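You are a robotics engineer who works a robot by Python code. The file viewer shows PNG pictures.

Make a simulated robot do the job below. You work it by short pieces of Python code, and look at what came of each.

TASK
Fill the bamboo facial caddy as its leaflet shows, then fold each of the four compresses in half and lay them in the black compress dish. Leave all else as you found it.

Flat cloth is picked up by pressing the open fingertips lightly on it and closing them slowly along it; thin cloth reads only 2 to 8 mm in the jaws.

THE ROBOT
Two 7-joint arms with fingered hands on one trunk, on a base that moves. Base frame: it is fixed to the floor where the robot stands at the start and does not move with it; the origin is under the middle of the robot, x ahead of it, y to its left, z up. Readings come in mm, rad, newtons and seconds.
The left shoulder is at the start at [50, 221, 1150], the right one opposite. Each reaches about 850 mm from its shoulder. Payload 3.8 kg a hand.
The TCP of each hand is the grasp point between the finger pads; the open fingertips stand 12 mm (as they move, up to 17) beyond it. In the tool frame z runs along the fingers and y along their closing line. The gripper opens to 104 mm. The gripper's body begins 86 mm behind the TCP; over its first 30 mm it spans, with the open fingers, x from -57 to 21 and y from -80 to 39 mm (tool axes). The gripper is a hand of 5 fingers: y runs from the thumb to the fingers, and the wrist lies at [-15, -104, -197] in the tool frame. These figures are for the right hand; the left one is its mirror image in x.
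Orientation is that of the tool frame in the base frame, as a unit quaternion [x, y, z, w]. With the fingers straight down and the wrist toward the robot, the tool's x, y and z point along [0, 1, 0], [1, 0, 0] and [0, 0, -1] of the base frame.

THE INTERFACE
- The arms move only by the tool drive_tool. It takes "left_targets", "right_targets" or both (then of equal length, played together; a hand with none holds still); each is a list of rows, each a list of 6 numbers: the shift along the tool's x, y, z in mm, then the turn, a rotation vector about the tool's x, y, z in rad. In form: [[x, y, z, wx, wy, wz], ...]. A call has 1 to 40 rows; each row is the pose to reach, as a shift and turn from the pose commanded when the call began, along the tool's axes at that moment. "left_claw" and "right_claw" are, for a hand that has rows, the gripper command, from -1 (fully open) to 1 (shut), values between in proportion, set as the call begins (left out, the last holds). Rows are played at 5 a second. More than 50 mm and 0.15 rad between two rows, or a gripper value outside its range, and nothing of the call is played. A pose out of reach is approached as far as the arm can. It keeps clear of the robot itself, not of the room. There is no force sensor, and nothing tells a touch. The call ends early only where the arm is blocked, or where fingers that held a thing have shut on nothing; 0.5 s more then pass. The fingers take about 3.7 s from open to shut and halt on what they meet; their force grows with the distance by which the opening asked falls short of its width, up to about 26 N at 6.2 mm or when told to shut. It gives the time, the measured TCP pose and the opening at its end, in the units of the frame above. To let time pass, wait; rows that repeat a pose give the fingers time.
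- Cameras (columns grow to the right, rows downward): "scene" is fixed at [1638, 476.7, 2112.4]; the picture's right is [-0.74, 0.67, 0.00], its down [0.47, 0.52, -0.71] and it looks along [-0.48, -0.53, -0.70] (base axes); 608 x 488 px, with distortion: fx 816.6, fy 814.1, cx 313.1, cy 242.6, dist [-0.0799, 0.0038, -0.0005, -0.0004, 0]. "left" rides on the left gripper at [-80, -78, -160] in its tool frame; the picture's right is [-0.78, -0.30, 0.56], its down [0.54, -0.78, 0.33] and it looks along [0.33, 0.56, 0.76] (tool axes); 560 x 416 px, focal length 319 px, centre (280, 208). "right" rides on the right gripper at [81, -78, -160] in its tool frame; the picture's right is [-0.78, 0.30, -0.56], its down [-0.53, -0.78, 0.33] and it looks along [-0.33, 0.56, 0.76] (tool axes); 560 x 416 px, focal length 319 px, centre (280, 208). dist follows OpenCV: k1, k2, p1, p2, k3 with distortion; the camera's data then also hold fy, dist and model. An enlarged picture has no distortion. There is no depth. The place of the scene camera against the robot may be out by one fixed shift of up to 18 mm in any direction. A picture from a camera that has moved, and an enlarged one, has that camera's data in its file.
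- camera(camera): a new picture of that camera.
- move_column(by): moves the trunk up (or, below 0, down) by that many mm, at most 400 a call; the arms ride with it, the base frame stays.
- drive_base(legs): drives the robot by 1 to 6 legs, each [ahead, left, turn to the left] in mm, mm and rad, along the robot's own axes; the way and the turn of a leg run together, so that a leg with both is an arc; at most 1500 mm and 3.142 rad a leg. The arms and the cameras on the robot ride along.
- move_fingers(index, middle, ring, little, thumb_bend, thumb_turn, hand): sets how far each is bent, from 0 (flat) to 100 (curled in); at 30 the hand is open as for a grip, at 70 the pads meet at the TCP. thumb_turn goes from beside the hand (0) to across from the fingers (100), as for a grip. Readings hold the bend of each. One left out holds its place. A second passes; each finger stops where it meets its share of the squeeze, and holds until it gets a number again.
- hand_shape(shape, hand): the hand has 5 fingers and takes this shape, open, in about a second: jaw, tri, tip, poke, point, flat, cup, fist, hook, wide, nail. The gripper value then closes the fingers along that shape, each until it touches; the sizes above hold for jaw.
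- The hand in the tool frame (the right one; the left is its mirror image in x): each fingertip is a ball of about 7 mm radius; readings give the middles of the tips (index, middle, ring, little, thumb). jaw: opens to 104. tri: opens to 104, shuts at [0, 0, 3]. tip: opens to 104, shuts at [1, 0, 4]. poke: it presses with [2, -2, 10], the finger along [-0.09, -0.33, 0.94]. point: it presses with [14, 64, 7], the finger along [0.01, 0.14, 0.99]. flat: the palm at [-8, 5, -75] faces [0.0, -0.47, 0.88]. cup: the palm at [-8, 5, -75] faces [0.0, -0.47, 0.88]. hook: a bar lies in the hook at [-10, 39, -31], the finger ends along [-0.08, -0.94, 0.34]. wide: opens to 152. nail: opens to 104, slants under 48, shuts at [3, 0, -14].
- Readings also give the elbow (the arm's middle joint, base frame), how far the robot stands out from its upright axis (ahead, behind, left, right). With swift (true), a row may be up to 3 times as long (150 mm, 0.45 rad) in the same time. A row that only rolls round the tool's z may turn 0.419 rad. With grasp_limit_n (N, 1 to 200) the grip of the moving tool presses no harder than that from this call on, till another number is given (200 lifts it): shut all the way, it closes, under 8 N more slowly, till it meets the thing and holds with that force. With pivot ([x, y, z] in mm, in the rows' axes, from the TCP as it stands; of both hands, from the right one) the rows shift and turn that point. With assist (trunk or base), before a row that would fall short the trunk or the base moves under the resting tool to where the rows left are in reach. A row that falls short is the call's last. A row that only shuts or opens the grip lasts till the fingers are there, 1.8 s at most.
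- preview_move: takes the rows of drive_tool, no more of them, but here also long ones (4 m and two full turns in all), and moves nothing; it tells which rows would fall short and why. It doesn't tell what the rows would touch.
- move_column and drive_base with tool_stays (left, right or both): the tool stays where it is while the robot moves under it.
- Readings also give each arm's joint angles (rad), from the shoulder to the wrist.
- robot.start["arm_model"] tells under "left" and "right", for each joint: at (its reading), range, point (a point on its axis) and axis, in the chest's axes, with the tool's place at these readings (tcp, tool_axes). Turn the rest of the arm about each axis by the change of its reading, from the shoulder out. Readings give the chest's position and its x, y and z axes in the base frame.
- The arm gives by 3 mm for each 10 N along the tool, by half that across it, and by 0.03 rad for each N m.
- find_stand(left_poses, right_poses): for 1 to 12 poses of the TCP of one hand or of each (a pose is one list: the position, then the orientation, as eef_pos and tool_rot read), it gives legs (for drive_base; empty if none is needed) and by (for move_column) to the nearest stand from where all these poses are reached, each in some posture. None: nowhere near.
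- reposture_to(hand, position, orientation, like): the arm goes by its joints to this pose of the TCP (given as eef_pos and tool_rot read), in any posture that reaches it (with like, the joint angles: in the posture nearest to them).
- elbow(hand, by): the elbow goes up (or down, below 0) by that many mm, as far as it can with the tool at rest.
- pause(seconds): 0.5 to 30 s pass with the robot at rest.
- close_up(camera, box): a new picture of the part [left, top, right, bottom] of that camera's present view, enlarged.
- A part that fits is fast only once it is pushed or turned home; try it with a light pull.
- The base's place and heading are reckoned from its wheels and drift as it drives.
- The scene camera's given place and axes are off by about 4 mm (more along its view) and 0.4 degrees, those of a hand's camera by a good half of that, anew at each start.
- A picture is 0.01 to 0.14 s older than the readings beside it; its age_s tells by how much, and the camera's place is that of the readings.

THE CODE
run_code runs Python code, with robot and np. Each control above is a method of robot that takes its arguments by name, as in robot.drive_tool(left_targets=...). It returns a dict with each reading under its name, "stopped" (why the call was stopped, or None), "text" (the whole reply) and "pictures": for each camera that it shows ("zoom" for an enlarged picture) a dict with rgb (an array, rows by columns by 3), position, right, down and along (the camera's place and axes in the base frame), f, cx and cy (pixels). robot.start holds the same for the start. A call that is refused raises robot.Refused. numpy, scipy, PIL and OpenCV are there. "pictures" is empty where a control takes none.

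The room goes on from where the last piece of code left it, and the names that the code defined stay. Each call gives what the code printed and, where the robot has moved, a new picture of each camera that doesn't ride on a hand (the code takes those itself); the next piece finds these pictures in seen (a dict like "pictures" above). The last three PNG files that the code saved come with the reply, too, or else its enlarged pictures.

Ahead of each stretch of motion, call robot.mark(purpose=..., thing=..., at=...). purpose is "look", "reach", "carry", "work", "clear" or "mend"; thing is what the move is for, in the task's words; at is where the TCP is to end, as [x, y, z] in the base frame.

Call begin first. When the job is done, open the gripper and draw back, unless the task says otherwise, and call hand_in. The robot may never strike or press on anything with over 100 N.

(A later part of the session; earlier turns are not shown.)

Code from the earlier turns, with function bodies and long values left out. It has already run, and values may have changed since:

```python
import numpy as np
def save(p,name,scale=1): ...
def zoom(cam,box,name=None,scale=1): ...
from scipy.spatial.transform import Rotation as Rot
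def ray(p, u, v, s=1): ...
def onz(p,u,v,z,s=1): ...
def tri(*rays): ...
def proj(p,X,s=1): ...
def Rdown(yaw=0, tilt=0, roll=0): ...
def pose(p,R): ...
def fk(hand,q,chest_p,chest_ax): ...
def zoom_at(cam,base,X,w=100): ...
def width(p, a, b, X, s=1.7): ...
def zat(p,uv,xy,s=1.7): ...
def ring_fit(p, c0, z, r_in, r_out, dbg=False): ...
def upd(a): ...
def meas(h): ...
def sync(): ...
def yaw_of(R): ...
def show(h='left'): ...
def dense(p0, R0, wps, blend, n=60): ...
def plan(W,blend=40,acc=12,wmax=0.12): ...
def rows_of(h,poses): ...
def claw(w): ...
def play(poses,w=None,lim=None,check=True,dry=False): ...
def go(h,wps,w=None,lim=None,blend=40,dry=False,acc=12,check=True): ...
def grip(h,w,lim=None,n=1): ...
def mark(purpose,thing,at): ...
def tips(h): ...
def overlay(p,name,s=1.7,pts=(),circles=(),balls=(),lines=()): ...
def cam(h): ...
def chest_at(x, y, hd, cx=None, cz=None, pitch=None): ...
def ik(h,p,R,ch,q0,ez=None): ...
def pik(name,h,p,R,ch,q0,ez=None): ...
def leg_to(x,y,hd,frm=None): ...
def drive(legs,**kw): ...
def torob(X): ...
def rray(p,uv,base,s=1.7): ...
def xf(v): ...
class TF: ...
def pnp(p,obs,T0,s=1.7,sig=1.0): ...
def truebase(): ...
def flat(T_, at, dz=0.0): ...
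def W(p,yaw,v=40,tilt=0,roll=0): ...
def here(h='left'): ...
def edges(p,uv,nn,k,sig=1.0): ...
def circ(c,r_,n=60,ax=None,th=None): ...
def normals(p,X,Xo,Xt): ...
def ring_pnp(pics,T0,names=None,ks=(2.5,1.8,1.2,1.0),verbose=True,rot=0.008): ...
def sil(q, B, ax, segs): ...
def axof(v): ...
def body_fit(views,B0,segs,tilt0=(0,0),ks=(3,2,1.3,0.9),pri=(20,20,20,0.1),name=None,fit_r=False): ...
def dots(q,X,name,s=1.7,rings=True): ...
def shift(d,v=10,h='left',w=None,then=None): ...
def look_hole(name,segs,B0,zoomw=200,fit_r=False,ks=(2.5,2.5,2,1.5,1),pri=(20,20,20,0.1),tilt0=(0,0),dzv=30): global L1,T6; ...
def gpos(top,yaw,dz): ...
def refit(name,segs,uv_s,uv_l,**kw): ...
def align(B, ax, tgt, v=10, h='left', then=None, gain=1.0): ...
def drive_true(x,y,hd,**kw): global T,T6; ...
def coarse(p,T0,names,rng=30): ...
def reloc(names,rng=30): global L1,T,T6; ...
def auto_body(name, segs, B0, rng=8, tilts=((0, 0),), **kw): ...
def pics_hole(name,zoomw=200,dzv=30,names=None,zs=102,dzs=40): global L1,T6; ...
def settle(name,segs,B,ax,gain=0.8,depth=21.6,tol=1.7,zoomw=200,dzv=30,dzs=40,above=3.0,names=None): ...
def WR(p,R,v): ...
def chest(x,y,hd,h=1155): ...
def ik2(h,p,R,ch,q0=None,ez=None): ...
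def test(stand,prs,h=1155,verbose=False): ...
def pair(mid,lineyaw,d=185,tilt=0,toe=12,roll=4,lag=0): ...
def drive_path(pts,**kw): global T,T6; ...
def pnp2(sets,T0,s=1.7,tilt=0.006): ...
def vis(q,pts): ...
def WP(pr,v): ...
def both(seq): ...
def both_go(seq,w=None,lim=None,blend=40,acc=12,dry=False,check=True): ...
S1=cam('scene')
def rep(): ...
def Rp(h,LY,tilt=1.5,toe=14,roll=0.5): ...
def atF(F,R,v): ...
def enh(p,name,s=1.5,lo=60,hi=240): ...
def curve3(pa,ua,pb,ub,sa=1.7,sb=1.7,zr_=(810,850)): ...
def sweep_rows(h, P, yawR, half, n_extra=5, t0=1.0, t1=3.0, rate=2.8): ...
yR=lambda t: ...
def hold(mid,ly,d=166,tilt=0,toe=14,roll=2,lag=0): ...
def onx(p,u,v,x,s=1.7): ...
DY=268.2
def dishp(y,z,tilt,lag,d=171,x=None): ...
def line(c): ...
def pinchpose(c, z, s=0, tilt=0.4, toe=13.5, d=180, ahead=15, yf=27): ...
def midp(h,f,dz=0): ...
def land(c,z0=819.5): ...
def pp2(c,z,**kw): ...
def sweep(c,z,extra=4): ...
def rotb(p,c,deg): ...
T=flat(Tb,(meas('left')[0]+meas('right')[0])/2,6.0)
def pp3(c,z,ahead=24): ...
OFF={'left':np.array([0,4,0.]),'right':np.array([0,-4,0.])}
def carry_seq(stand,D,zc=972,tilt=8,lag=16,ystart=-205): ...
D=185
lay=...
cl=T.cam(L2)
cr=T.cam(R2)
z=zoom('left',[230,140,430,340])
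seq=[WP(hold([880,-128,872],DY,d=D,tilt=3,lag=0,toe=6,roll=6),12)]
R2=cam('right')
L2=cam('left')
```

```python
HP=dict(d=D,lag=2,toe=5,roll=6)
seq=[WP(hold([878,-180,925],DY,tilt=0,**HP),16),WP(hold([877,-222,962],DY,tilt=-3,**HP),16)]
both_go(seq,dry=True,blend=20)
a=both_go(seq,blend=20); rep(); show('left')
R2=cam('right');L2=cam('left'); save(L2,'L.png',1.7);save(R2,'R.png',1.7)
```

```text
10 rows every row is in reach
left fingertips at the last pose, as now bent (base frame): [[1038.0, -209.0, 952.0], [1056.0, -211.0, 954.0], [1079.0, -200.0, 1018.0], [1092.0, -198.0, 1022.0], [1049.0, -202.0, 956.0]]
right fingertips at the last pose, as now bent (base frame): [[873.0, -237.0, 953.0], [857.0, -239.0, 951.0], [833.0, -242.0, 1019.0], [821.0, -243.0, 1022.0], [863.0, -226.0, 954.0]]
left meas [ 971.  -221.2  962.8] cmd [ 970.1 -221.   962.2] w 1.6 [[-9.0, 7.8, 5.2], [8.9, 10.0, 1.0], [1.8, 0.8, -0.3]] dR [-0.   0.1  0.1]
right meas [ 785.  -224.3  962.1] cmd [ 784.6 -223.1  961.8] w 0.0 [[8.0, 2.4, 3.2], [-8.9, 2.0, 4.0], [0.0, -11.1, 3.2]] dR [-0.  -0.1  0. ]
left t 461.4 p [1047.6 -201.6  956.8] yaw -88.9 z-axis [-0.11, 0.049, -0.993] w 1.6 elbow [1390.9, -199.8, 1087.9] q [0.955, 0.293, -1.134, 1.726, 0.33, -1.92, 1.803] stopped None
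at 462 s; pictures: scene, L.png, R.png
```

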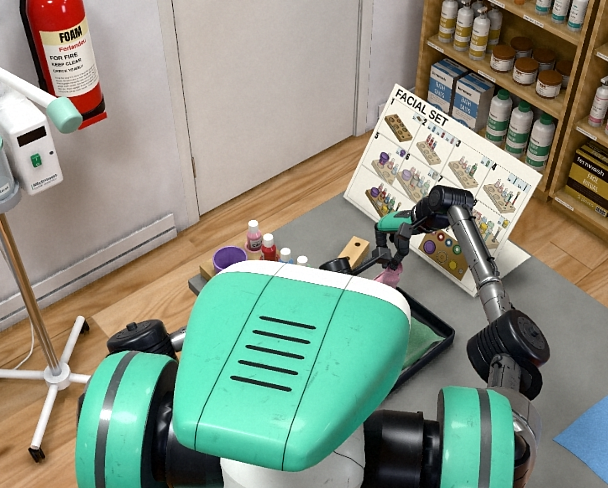

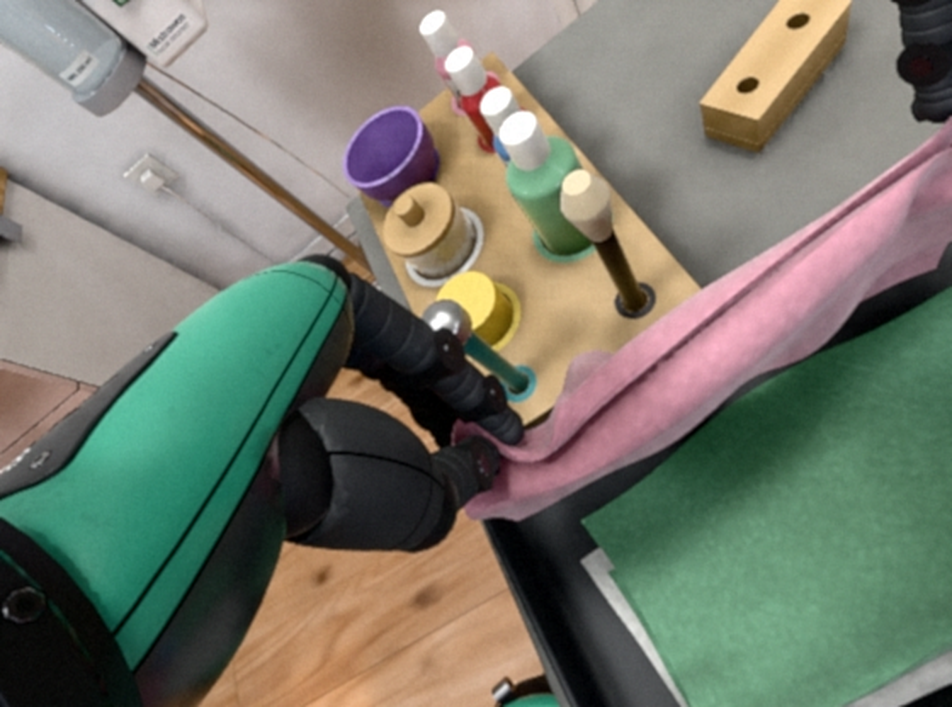

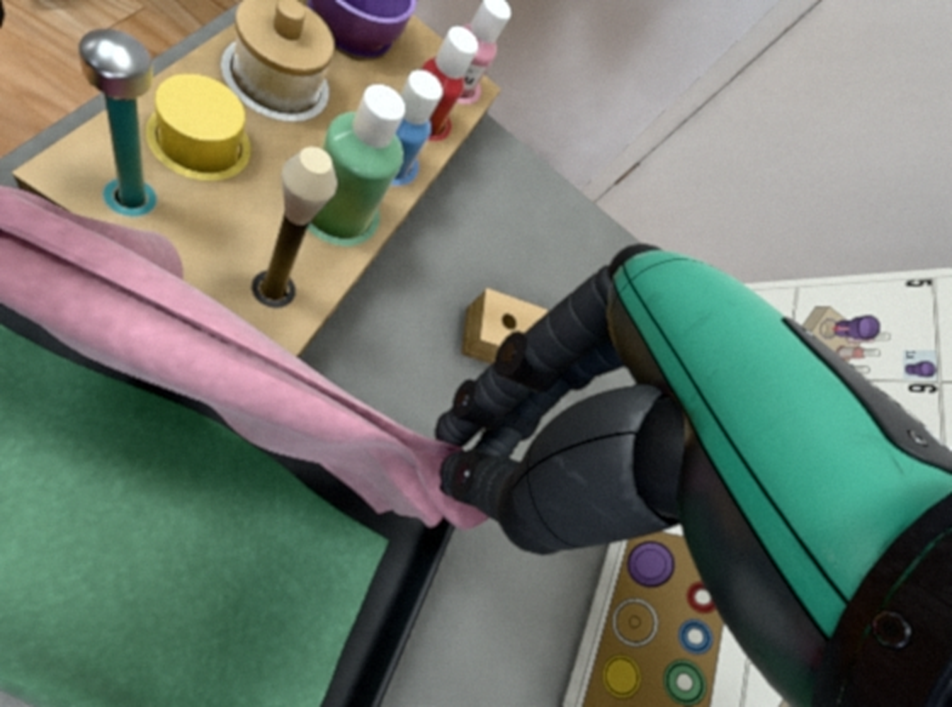

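```python
def hold2(mid,L,Rr,d=None):
    # L, Rr: (yaw offset from the line, tilt, lean outward) for each hand
    d=D if d is None else d; u=np.array([-np.sin(np.radians(DY)),np.cos(np.radians(DY)),0]); out={}
    for h,s,(yo,ti,ro) in(('left',1,L),('right',-1,Rr)):
        R=Rot.from_euler('z',DY,degrees=True).as_matrix()@Rot.from_euler('y',-ti,degrees=True).as_matrix()@Rdown(yo,0,-s*ro)
        out[h]=(np.array(mid,float)+s*u*d/2-R@OFF[h],R)
    return out
for L_,R_ in(((-10,0,-10),(10,20,2)),((-14,0,-12),(10,20,2))):
    pr=hold2([877,-222,962],L_,R_)
    cams=[pr[h][0]+pr[h][1]@np.array([sx*80,-78,-160]) for h,sx in(('left',-1),('right',1))]
    print(L_,R_,cams,np.linalg.norm(cams[0]-cams[1]))
    both_go([WP(pr,12),WP(hold2([880,-120,850],L_,R_),12)],dry=True)
```

```text
(-10, 0, -10) (10, 20, 2) [array([ 881.9, -122.8, 1105.7]), array([ 849.2,  -84.8, 1085.5])] 54.0731424200455
26 rows every row is in reach
left fingertips at the last pose, as now bent (base frame): [[1024.0, -108.0, 838.0], [1041.0, -110.0, 845.0], [1046.0, -96.0, 913.0], [1057.0, -95.0, 920.0], [1035.0, -101.0, 845.0]]
right fingertips at the last pose, as now bent (base frame): [[859.0, -136.0, 843.0], [843.0, -141.0, 843.0], [820.0, -117.0, 907.0], [808.0, -119.0, 911.0], [848.0, -127.0, 839.0]]
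(-14, 0, -12) (10, 20, 2) [array([ 884.5, -115.6, 1101.9]), array([ 849.2,  -84.8, 1085.5])] 49.63359767750361
26 rows every row is in reach
left fingertips at the last pose, as now bent (base frame): [[1024.0, -107.0, 838.0], [1041.0, -111.0, 845.0], [1044.0, -97.0, 913.0], [1055.0, -96.0, 920.0], [1035.0, -101.0, 845.0]]
right fingertips at the last pose, as now bent (base frame): [[859.0, -136.0, 843.0], [843.0, -141.0, 843.0], [820.0, -117.0, 907.0], [808.0, -119.0, 911.0], [848.0, -127.0, 839.0]]
at 462 s; pictures: scene
```

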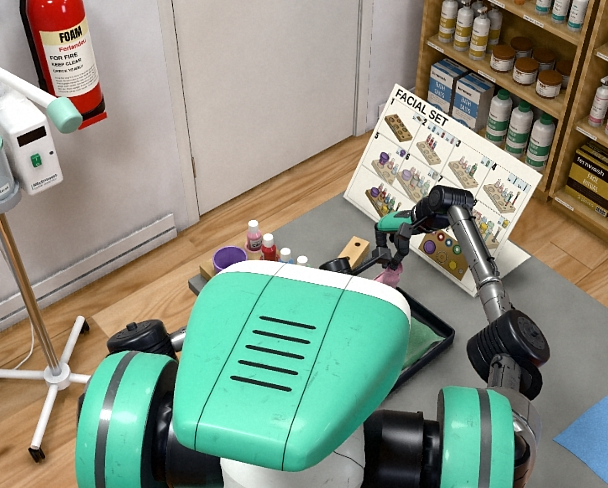

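```python
L_,R_=(-10,-3,-11),(14,25,3)
pr=hold2([877,-222,964],L_,R_)
cams=[pr[h][0]+pr[h][1]@np.array([sx*80,-78,-160]) for h,sx in(('left',-1),('right',1))]; print(np.linalg.norm(cams[0]-cams[1]))
a=both_go([WP(hold2([877,-222,963],(-8,-3,1),(11,15,4)),22),WP(pr,22)],blend=20); rep()
R2=cam('right');L2=cam('left'); save(L2,'L.png',1.7);save(R2,'R.png',1.7)
```

```text
79.17568909278346
left meas [ 970.5 -220.3  964.6] cmd [ 970.3 -221.   964.2] w 1.6 [[-9.8, 8.4, 4.8], [8.9, 10.0, 1.0], [1.8, 0.8, -0.3]] dR [ 0.1 -0.3 -0.2]
right meas [ 785.9 -223.2  965.7] cmd [ 785.4 -222.6  965.6] w 0.0 [[8.0, 2.4, 3.2], [-8.9, 2.0, 4.0], [0.0, -11.1, 3.2]] dR [-0.1  0.   0.2]
at 466 s; pictures: scene, L.png, R.png
```

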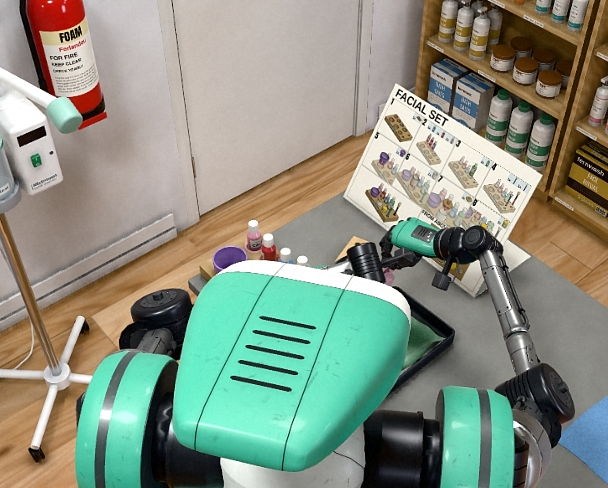

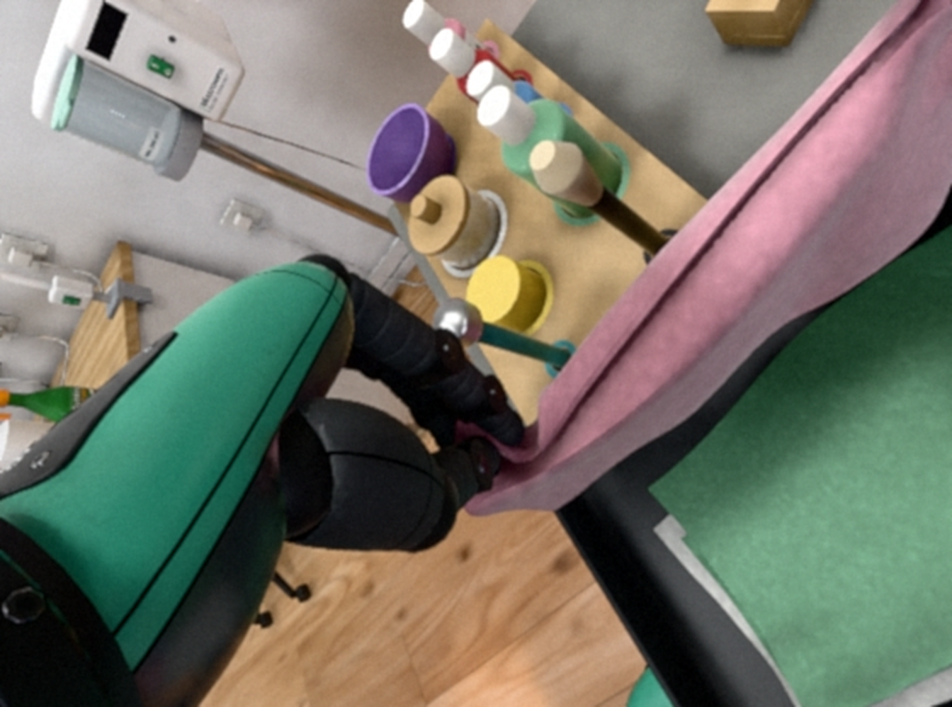

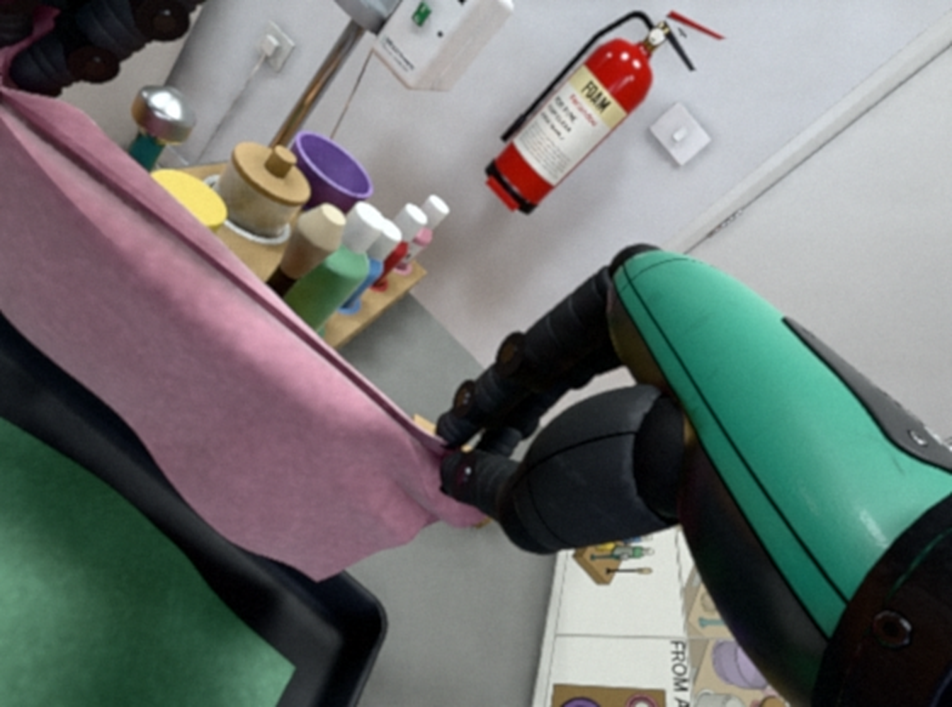

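```python
mark('carry','pink compress',T.inv()([788,-120,851]))
lay=[WP(hold2([877,-226,952],L_,R_),10),WP(hold2([880,-128,859],L_,R_),12),WP(hold2([880,-119,851],L_,R_),6)]
a=both_go(lay,blend=12); rep()
R2=cam('right');L2=cam('left'); save(L2,'L.png',1.7);save(R2,'R.png',1.7)
```

```text
left meas [ 974.  -116.9  851.7] cmd [ 973.3 -118.   851.2] w 1.6 [[-9.8, 8.4, 4.8], [8.9, 10.0, 1.0], [1.8, 0.8, -0.3]] dR [ 0.1 -0.4 -0.2]
right meas [ 789.  -119.9  852.1] cmd [ 788.4 -119.6  852.6] w 0.0 [[8.0, 2.4, 3.2], [-8.9, 2.0, 4.0], [0.0, -11.1, 3.2]] dR [-0.1 -0.   0.4]
at 470 s; pictures: scene, L.png, R.png
```

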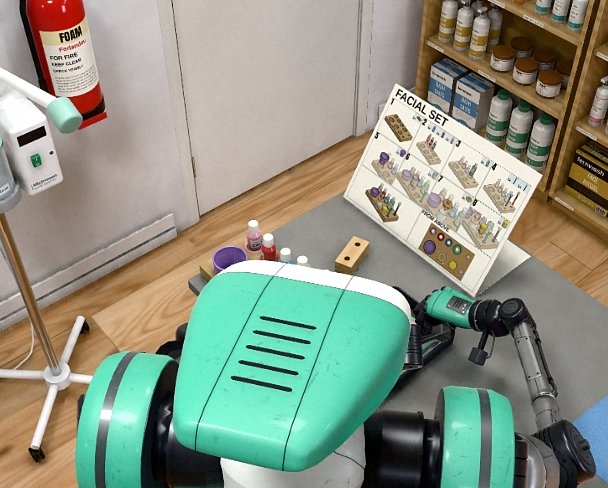

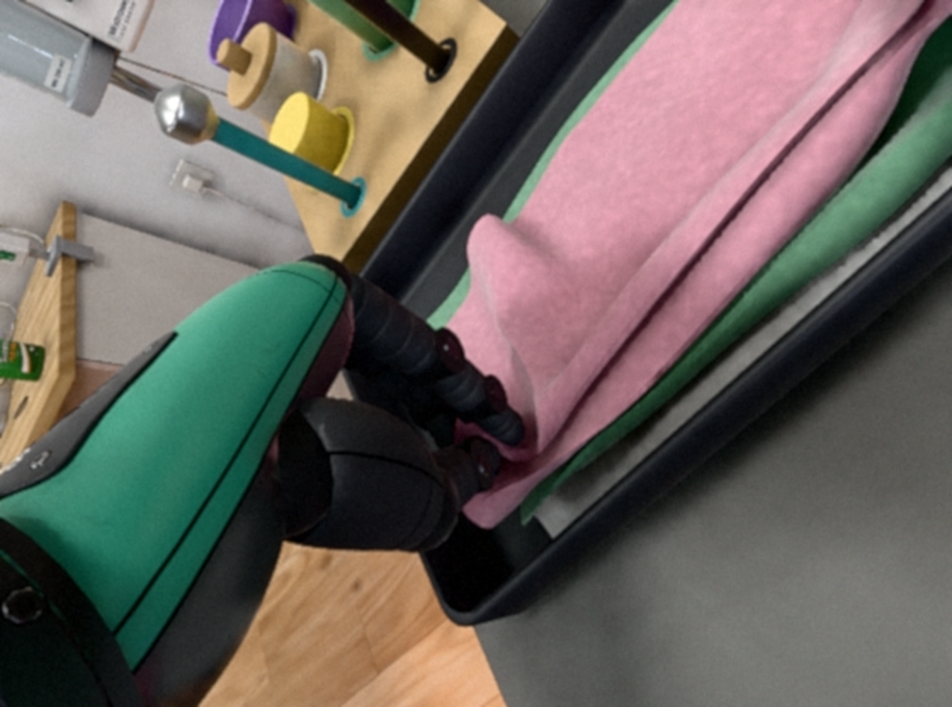

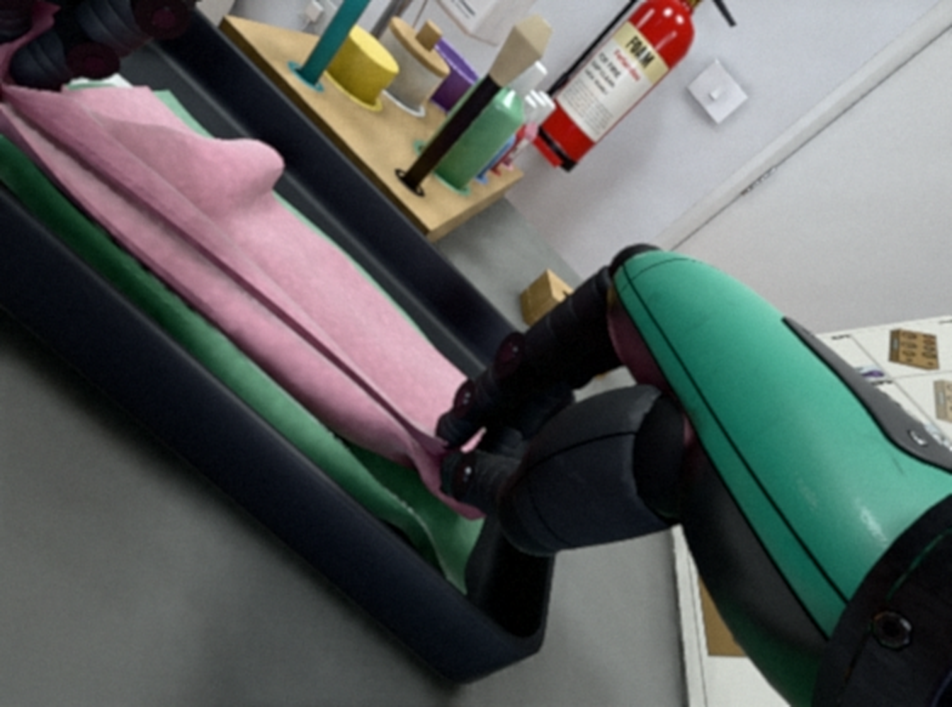

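```python
cr=T.cam(R2); print([onz(cr,*uv,826,1.7)[:2] for uv in[(148,87),(169,91)]])
mark('clear','pink compress',T.inv()([790,-110,930]))
a=grip(['left','right'],20,n=4); rep()
OFF={'left':np.zeros(3),'right':np.zeros(3)}
up=[WP(hold2([880,-119,878],L_,R_,187),10),WP(hold([880,-108,932],DY-6,d=192,tilt=6,lag=10),25)]
a=both_go(up,blend=12); rep()
R2=cam('right');L2=cam('left'); save(L2,'L.png',1.7);save(R2,'R.png',1.7)
```

```text
[array([ 986.9, -205.8]), array([ 984.3, -216.3])]
left meas [ 973.7 -117.5  851.9] cmd [ 973.3 -118.   851.2] w 18.2 [[-9.4, 17.1, 3.6], [8.8, 16.5, 4.5], [0.2, -17.5, 3.3]] dR [ 0.1 -0.3 -0.2]
right meas [ 788.8 -119.9  852.6] cmd [ 788.4 -119.6  852.6] w 21.8 [[7.7, 17.1, 4.2], [-9.1, 17.9, 2.8], [-0.4, -17.5, 2.8]] dR [-0.1 -0.   0.4]
left meas [ 975.5 -121.   932.5] cmd [ 975.1 -121.   932. ] w 19.0 [[-9.4, 17.1, 3.6], [8.8, 16.5, 4.5], [-0.1, -17.9, 2.6]] dR [ 0.2 -0.   0. ]
right meas [785.2 -95.4 932.2] cmd [784.9 -95.  932. ] w 21.8 [[7.7, 17.1, 4.2], [-9.1, 17.9, 2.8], [-0.4, -17.5, 2.8]] dR [0.2 0.  0.2]
at 474 s; pictures: scene, L.png, R.png
```

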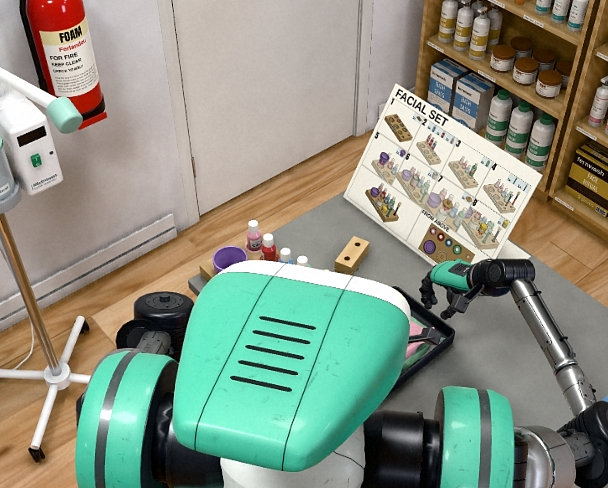

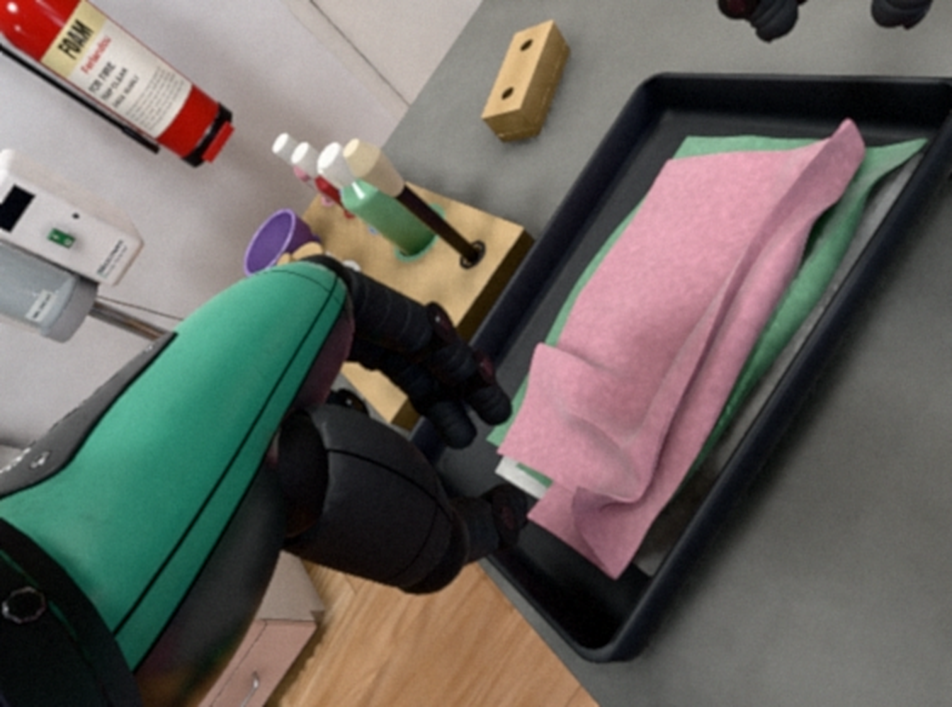

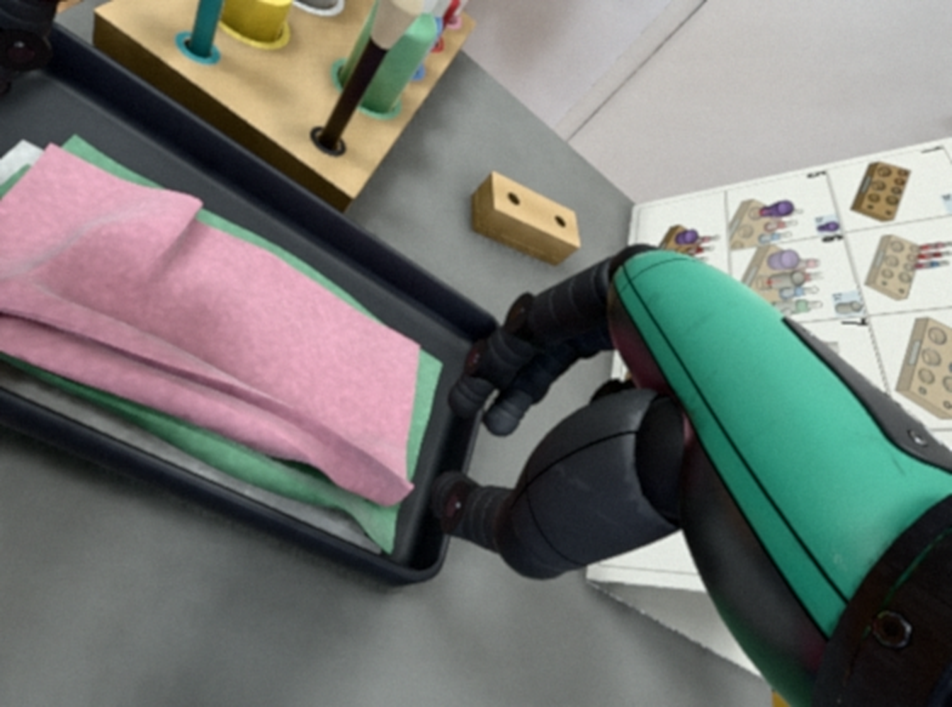

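```python
cl=T.cam(L2);cr=T.cam(R2)
print('L',{n:onz(cl,*uv,828,1.7)[:2] for n,uv in dict(top_near=(500,452),bot_near=(528,517),fold_near=(615,578),top_far=(667,161),fold_far=(850,120),edge_mid=(590,285),fold_mid=(750,365)).items()})
print('R',{n:onz(cr,*uv,828,1.7)[:2] for n,uv in dict(top_near=(52,144),top_far=(420,346),fold_far=(412,488),edge_mid=(270,255),fold_mid=(150,410)).items()})
print(tri(ray(cl,500,452,1.7),ray(cr,52,144,1.7)),tri(ray(cl,667,161,1.7),ray(cr,420,346,1.7)),tri(ray(cl,850,120,1.7),ray(cr,412,488,1.7)),tri(ray(cl,538,344,1.7),ray(cr,202,204,1.7)))
z=zoom('left',[270,180,450,360]); enh(z,'L.png',1.7,lo=0,hi=240)
z=zoom('left',[370,50,550,230]); enh(z,'R.png',1.7,lo=0,hi=240)
```

```text
L {'top_near': array([ 983.8, -195.4]), 'bot_near': array([1002.9, -156.8]), 'fold_near': array([ 999.2, -100.8]), 'top_far': array([ 780.7, -202.3]), 'fold_far': array([ 746.5, -116.6]), 'edge_mid': array([ 870.4, -203.1]), 'fold_mid': array([882.4, -97.5])}
R {'top_near': array([ 987.2, -206.3]), 'top_far': array([ 778.2, -209.4]), 'fold_far': array([ 757.8, -122.2]), 'edge_mid': array([ 878.9, -213.3]), 'fold_mid': array([ 886.7, -105.4])}
(array([ 983.5, -196.8,  833.3]), [4.3, 4.3]) (array([ 777.8, -208. ,  825.3]), [2.8, 2.8]) (array([ 771.7, -105. ,  859.7]), [2.8, 2.8]) (array([ 918.2, -207.1,  840.2]), [2.7, 2.7])
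at 474 s; pictures: L.png, R.png
```

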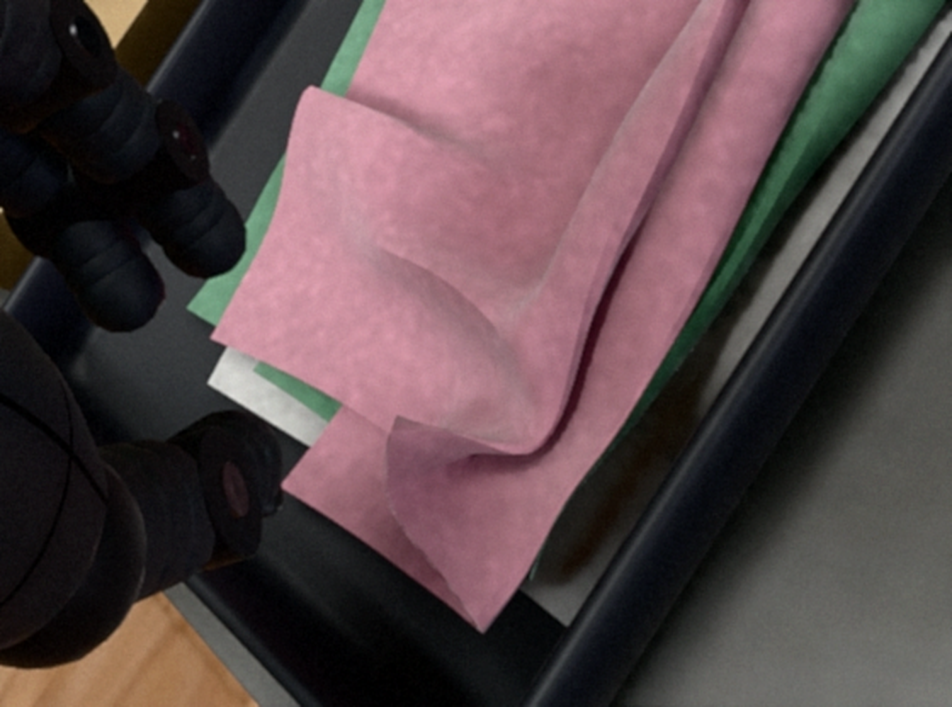

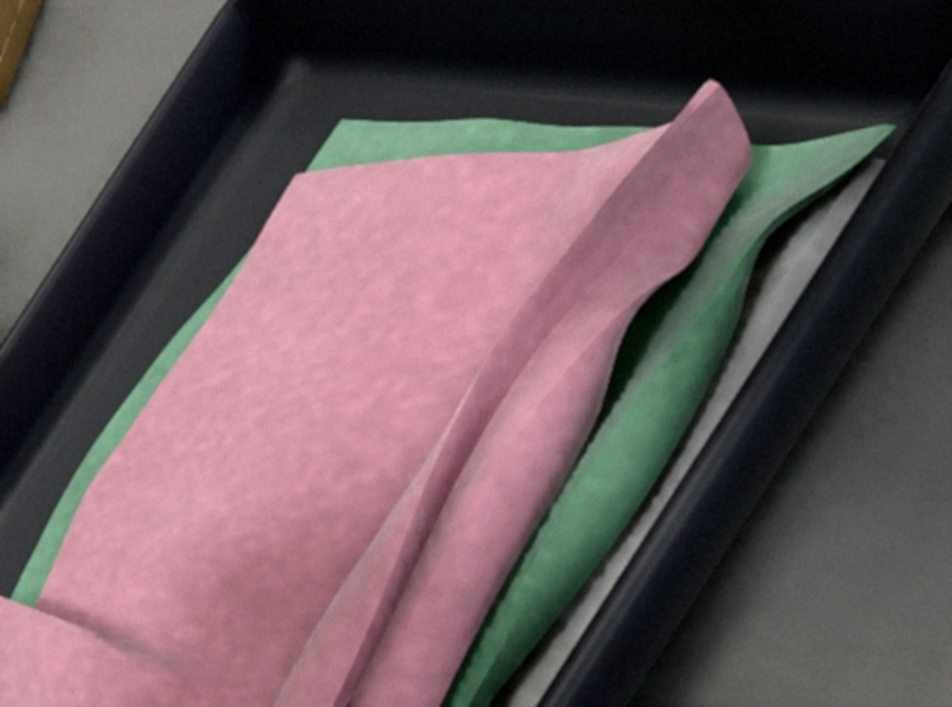

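```python
zl=zoom('left',[270,180,450,360]); c=T.cam(zl)
for n,uv,z_ in[('bot corner',(283,487),824),('bot edge',(343,405),826),('fold tip',(483,632),828),('top corner',(213,342),829),('top side',(390,432),833),('crest end',(398,418),855),('crest end',(398,418),848),('crest bend',(535,450),850),('crest',(600,300),848),('crest',(690,100),846),('outer fold',(600,460),834),('outer fold',(760,190),835),('white corner',(208,384),820),('green corner',(188,308),821)]: print(n,onz(c,*uv,z_,1.7))
zr=zoom('right',[0,100,280,340]); enh(zr,'R.png',1.7,lo=0,hi=240)
zs=zoom_at('scene',S1,[790,-150,835],70); enh(zs,'Z.png',1.5,lo=0,hi=240)
```

```text
bot corner [1003.4 -158.9  824. ]
bot edge [ 979.4 -155.3  826. ]
fold tip [ 999.8 -100.3  828. ]
top corner [ 985.3 -194.8  829. ]
top side [ 977.6 -137.6  833. ]
crest end [ 972.4 -125.4  855. ]
crest end [ 972.9 -129.3  848. ]
crest bend [ 963.  -100.5  850. ]
crest [ 932.  -105.5  848. ]
crest [ 888.1 -111.6  846. ]
outer fold [958.3 -95.5 834. ]
outer fold [897.  -95.1 835. ]
white corner [ 995.9 -196.1  820. ]
green corner [ 982.9 -214.1  821. ]
at 474 s; pictures: R.png, Z.png
```

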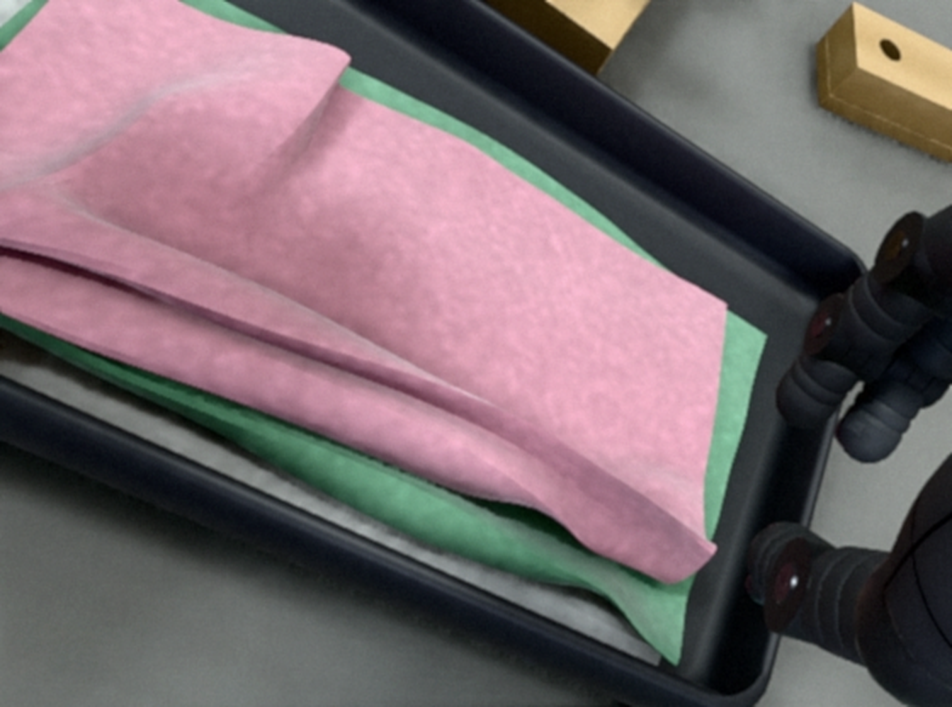

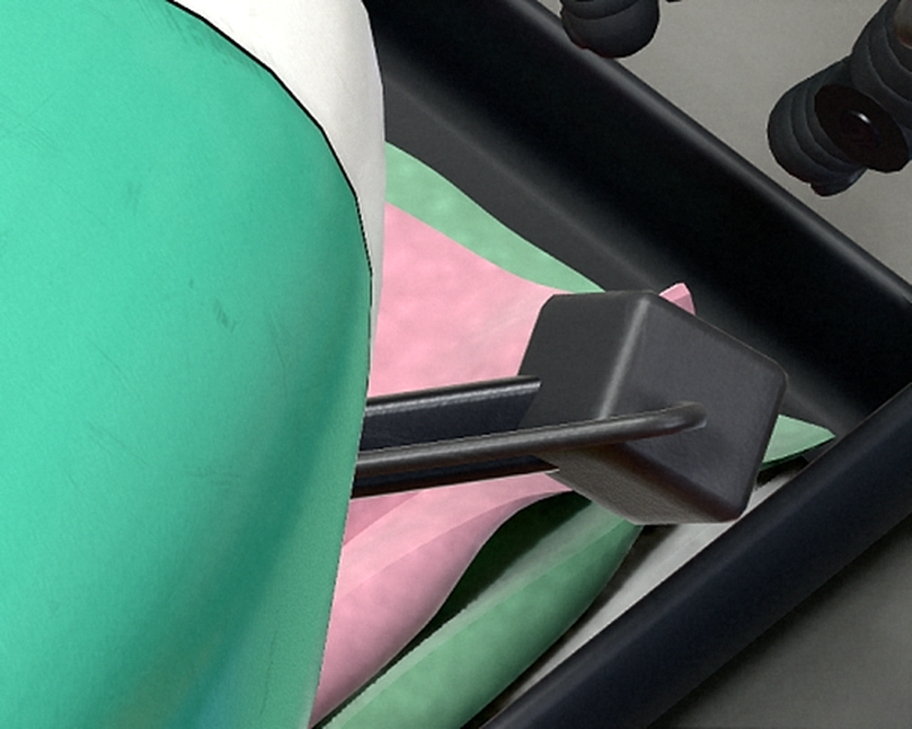

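```python
ft=np.array([0,39.5,4.2]); Rl=Rdown(184,-6,0)
pl,Rc=here('left')
wps=[atF([985,-143,915],Rdown(205,-3,0),30),atF([1000,-144,880],Rl,20),atF([1000,-144,852],Rl,10)]
mark('mend','pink compress',atF([1007,-190,820],Rl,4)[0])
go('left',wps+[atF([1000,-144,820],Rl,4),atF([1007,-190,820],Rl,4)],dry=True,blend=15)
a=go('left',wps,w=64,blend=15); rep(); print([T(t) for t in tips('left')[[0,1,4]]])
L2=cam('left'); save(L2,'R.png',1.7)
zl=zoom('left',[200,130,400,330]); overlay(T.cam(zl),'L.png',pts=[[1003.4,-158.9,824],[999.8,-100.3,828],[995.9,-196.1,820],[1000,-152,818],[1000,-135,818]])
```

```text
37 rows every row is in reach
left fingertips at the last pose, as now bent (base frame): [[1098.0, -150.0, 817.0], [1102.0, -167.0, 817.0], [1123.0, -179.0, 879.0], [1126.0, -190.0, 885.0], [1134.0, -150.0, 821.0]]
left meas [1039.7 -140.8  860.8] cmd [1038.7 -141.3  860.3] w 62.9 [[-9.0, 39.2, 4.3], [8.8, 40.1, 4.3], [-0.7, -38.8, 3.6]] dR [ 0.  -0.3 -0.1]
right meas [785.4 -95.5 931.9] cmd [784.9 -95.  932. ] w 21.8 [[7.7, 17.1, 4.2], [-9.1, 17.9, 2.8], [-0.4, -17.5, 2.8]] dR [0.2 0.  0.2]
[array([1000.6, -134.5,  852.5]), array([1001. , -152.4,  852.3]), array([1078.5, -137.2,  861.3])]
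at 478 s; pictures: scene, R.png, L.png
```

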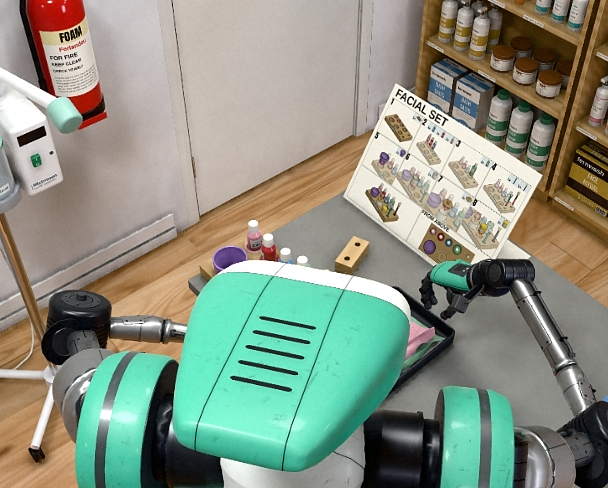

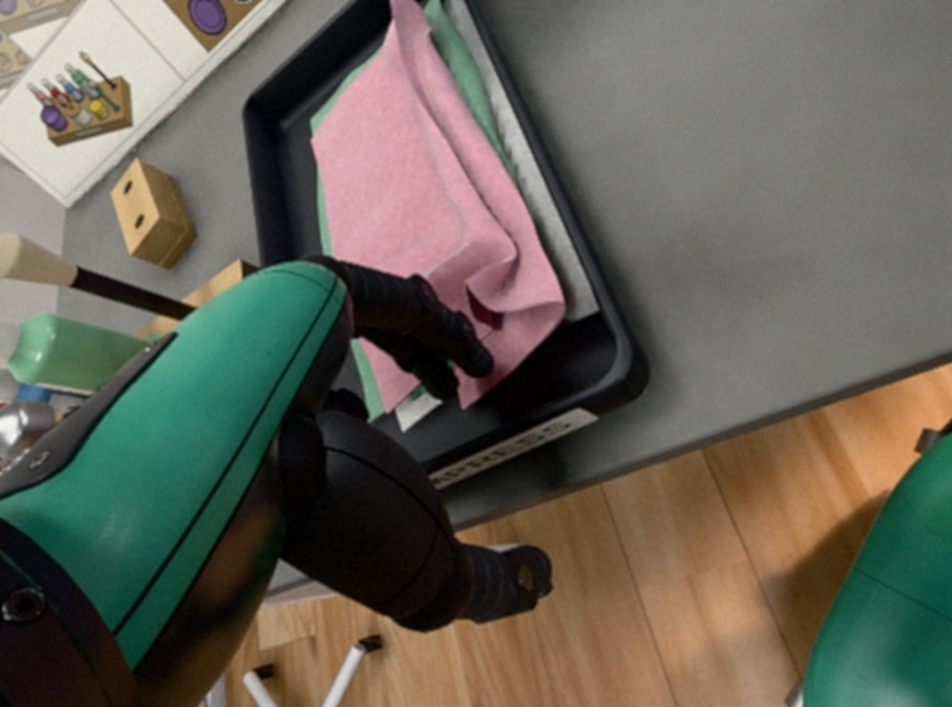

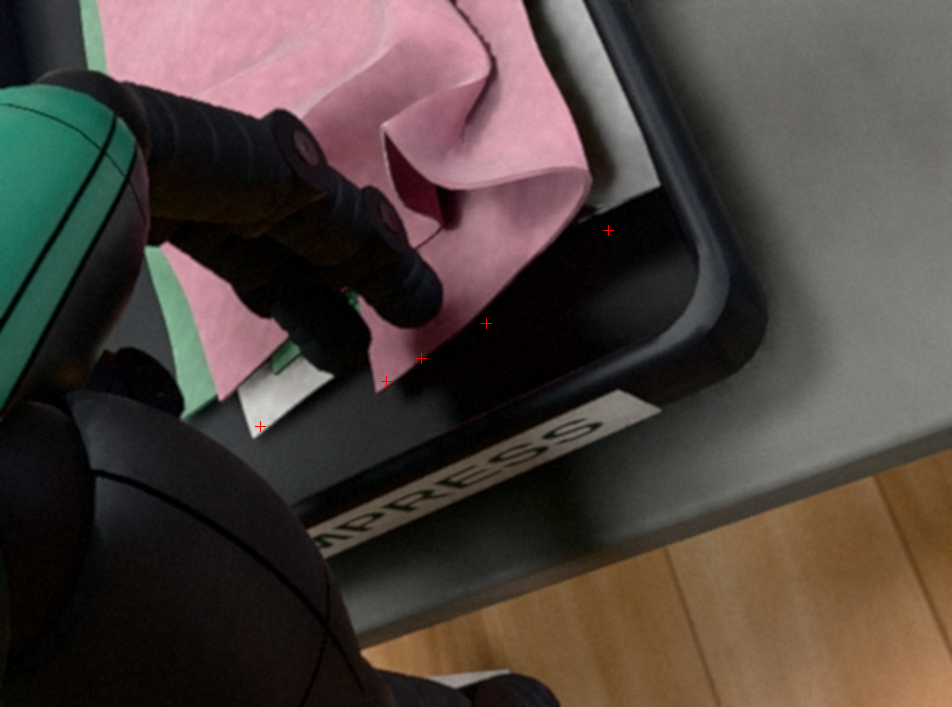

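```python
import inspect
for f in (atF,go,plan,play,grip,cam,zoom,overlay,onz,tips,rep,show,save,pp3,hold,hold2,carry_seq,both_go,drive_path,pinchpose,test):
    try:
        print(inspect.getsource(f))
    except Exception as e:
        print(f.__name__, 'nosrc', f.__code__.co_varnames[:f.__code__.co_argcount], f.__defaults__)
```

```text
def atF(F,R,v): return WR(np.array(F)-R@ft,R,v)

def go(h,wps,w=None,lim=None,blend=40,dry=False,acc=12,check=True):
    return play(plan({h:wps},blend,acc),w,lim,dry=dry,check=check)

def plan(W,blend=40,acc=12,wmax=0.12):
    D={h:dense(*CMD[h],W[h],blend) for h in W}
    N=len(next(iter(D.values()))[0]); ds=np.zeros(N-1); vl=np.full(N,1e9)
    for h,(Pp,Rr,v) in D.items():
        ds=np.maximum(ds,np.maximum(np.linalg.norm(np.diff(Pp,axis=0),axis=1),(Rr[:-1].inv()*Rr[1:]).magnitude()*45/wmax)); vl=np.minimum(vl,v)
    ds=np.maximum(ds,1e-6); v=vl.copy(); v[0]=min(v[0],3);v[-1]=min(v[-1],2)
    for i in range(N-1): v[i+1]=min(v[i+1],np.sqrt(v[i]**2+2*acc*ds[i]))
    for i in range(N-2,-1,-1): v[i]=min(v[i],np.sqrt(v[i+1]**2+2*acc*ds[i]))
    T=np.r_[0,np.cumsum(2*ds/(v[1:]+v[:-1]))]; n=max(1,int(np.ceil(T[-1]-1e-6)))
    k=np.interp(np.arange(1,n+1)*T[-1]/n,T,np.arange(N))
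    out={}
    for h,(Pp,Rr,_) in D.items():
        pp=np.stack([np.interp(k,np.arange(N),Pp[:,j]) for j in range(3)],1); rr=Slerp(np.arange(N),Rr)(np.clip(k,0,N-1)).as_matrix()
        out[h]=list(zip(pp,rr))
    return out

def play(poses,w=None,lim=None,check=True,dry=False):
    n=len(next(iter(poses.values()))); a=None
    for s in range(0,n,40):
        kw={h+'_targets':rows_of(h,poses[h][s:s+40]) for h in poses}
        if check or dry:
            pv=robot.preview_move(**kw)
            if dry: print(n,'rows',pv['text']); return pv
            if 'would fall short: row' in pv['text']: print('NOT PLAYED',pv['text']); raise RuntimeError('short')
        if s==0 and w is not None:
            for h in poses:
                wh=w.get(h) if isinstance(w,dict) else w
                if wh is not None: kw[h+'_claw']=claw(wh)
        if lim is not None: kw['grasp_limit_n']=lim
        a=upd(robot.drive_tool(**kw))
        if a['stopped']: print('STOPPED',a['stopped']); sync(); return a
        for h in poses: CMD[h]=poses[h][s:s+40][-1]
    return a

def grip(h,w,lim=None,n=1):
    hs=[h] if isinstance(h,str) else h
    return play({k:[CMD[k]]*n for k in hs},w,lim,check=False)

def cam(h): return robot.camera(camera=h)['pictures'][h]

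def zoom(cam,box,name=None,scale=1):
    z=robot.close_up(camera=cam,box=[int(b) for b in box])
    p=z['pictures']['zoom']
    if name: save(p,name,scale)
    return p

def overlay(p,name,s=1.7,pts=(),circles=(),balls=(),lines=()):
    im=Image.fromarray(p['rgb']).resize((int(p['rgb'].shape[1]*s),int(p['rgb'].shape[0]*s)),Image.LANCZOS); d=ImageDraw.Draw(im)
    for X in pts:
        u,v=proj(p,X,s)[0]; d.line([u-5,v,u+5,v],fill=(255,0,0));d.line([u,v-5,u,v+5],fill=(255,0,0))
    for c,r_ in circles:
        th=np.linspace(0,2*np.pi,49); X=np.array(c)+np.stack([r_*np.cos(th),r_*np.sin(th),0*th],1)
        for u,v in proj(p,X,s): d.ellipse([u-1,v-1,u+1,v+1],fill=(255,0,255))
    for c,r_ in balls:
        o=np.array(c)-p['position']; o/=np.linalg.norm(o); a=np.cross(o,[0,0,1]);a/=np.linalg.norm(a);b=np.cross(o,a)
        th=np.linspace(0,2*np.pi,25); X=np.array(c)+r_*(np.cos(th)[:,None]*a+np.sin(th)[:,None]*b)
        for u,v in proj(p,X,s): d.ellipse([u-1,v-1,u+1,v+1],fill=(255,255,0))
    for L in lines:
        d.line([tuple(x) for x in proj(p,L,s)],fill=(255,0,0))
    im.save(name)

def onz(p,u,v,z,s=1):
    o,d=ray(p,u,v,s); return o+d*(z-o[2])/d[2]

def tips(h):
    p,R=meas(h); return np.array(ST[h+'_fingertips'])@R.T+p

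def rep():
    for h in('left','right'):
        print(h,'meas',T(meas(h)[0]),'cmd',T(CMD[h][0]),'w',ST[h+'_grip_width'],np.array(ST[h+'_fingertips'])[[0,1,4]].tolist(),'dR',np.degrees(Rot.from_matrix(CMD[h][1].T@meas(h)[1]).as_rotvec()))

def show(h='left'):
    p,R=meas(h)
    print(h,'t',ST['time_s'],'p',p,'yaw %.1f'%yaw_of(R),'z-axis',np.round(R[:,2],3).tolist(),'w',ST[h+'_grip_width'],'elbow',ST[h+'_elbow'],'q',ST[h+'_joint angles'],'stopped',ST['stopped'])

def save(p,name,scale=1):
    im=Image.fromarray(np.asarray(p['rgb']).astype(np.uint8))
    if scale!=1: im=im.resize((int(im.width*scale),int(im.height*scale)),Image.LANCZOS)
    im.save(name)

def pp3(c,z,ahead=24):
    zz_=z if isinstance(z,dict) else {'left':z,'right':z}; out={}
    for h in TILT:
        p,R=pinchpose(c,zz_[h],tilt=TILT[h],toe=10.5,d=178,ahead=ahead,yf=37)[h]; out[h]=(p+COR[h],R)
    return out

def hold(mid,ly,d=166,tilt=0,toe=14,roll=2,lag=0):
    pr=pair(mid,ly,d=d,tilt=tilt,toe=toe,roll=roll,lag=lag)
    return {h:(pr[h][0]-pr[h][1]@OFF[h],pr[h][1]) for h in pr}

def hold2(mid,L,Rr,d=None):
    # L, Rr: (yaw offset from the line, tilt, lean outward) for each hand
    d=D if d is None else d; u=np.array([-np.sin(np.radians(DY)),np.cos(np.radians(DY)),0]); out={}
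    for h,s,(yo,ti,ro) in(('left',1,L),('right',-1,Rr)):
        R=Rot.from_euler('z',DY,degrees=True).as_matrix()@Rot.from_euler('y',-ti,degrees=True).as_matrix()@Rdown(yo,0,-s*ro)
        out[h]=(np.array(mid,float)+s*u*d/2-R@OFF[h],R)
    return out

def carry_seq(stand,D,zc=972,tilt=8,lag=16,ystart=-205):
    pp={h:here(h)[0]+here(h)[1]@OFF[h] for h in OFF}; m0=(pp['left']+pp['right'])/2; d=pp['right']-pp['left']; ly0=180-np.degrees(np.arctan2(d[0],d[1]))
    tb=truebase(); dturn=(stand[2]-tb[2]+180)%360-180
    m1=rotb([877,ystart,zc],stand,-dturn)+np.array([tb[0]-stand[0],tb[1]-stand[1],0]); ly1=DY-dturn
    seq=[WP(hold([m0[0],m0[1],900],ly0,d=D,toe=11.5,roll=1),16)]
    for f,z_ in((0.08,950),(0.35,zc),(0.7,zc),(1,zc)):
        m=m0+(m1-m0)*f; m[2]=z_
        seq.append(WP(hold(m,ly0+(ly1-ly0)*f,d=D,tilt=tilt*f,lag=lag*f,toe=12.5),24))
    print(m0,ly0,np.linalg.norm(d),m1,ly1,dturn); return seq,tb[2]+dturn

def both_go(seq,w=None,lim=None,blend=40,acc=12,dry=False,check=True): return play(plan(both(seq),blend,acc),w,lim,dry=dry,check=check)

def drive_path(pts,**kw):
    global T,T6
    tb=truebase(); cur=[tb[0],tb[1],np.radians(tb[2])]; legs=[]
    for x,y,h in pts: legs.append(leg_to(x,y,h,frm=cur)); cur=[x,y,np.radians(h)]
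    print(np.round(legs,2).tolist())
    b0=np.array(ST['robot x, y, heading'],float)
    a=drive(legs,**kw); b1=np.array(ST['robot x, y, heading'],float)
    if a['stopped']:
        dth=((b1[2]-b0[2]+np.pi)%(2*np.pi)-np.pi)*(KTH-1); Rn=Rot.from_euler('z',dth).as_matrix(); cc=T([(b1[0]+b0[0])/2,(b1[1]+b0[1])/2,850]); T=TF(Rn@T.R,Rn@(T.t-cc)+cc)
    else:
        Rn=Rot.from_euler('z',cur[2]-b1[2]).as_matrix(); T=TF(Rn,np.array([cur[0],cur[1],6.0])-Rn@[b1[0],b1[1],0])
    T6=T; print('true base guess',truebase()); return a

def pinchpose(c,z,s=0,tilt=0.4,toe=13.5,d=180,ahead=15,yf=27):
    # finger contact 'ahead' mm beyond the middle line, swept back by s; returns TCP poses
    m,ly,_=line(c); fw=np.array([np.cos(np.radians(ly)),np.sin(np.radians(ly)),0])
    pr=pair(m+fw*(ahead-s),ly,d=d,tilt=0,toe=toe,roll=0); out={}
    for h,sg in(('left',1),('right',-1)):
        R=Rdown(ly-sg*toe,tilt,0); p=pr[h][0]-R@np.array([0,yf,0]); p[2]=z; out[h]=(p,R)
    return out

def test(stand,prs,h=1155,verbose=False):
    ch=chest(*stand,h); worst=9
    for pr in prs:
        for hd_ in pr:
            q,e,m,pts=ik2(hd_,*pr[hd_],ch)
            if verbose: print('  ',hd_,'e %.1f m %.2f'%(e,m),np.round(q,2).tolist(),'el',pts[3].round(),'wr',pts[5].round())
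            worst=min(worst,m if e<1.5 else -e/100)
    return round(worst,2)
at 478 s; pictures: none, as the robot has not moved
```

```python
rep()
print([T(x).round(1) for x in tips('left')])
pl=cam('left'); pr_=cam('right')
save(pl,'l.png',1.7); save(pr_,'r.png',1.7)
print(T.cam(pl)['position'])
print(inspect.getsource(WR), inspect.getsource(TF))
```

```text
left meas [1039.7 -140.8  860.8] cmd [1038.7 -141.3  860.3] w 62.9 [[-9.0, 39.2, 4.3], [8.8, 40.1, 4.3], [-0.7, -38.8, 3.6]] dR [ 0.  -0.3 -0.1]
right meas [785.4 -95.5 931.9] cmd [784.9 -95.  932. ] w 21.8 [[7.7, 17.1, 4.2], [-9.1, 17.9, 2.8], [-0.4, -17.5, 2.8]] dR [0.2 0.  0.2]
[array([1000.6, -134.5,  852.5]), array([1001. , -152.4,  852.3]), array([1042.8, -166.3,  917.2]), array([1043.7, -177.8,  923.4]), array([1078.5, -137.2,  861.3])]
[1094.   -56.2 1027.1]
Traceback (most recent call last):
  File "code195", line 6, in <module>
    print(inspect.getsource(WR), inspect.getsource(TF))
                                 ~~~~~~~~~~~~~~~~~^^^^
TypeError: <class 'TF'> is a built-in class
at 478 s; pictures: l.png, r.png
```

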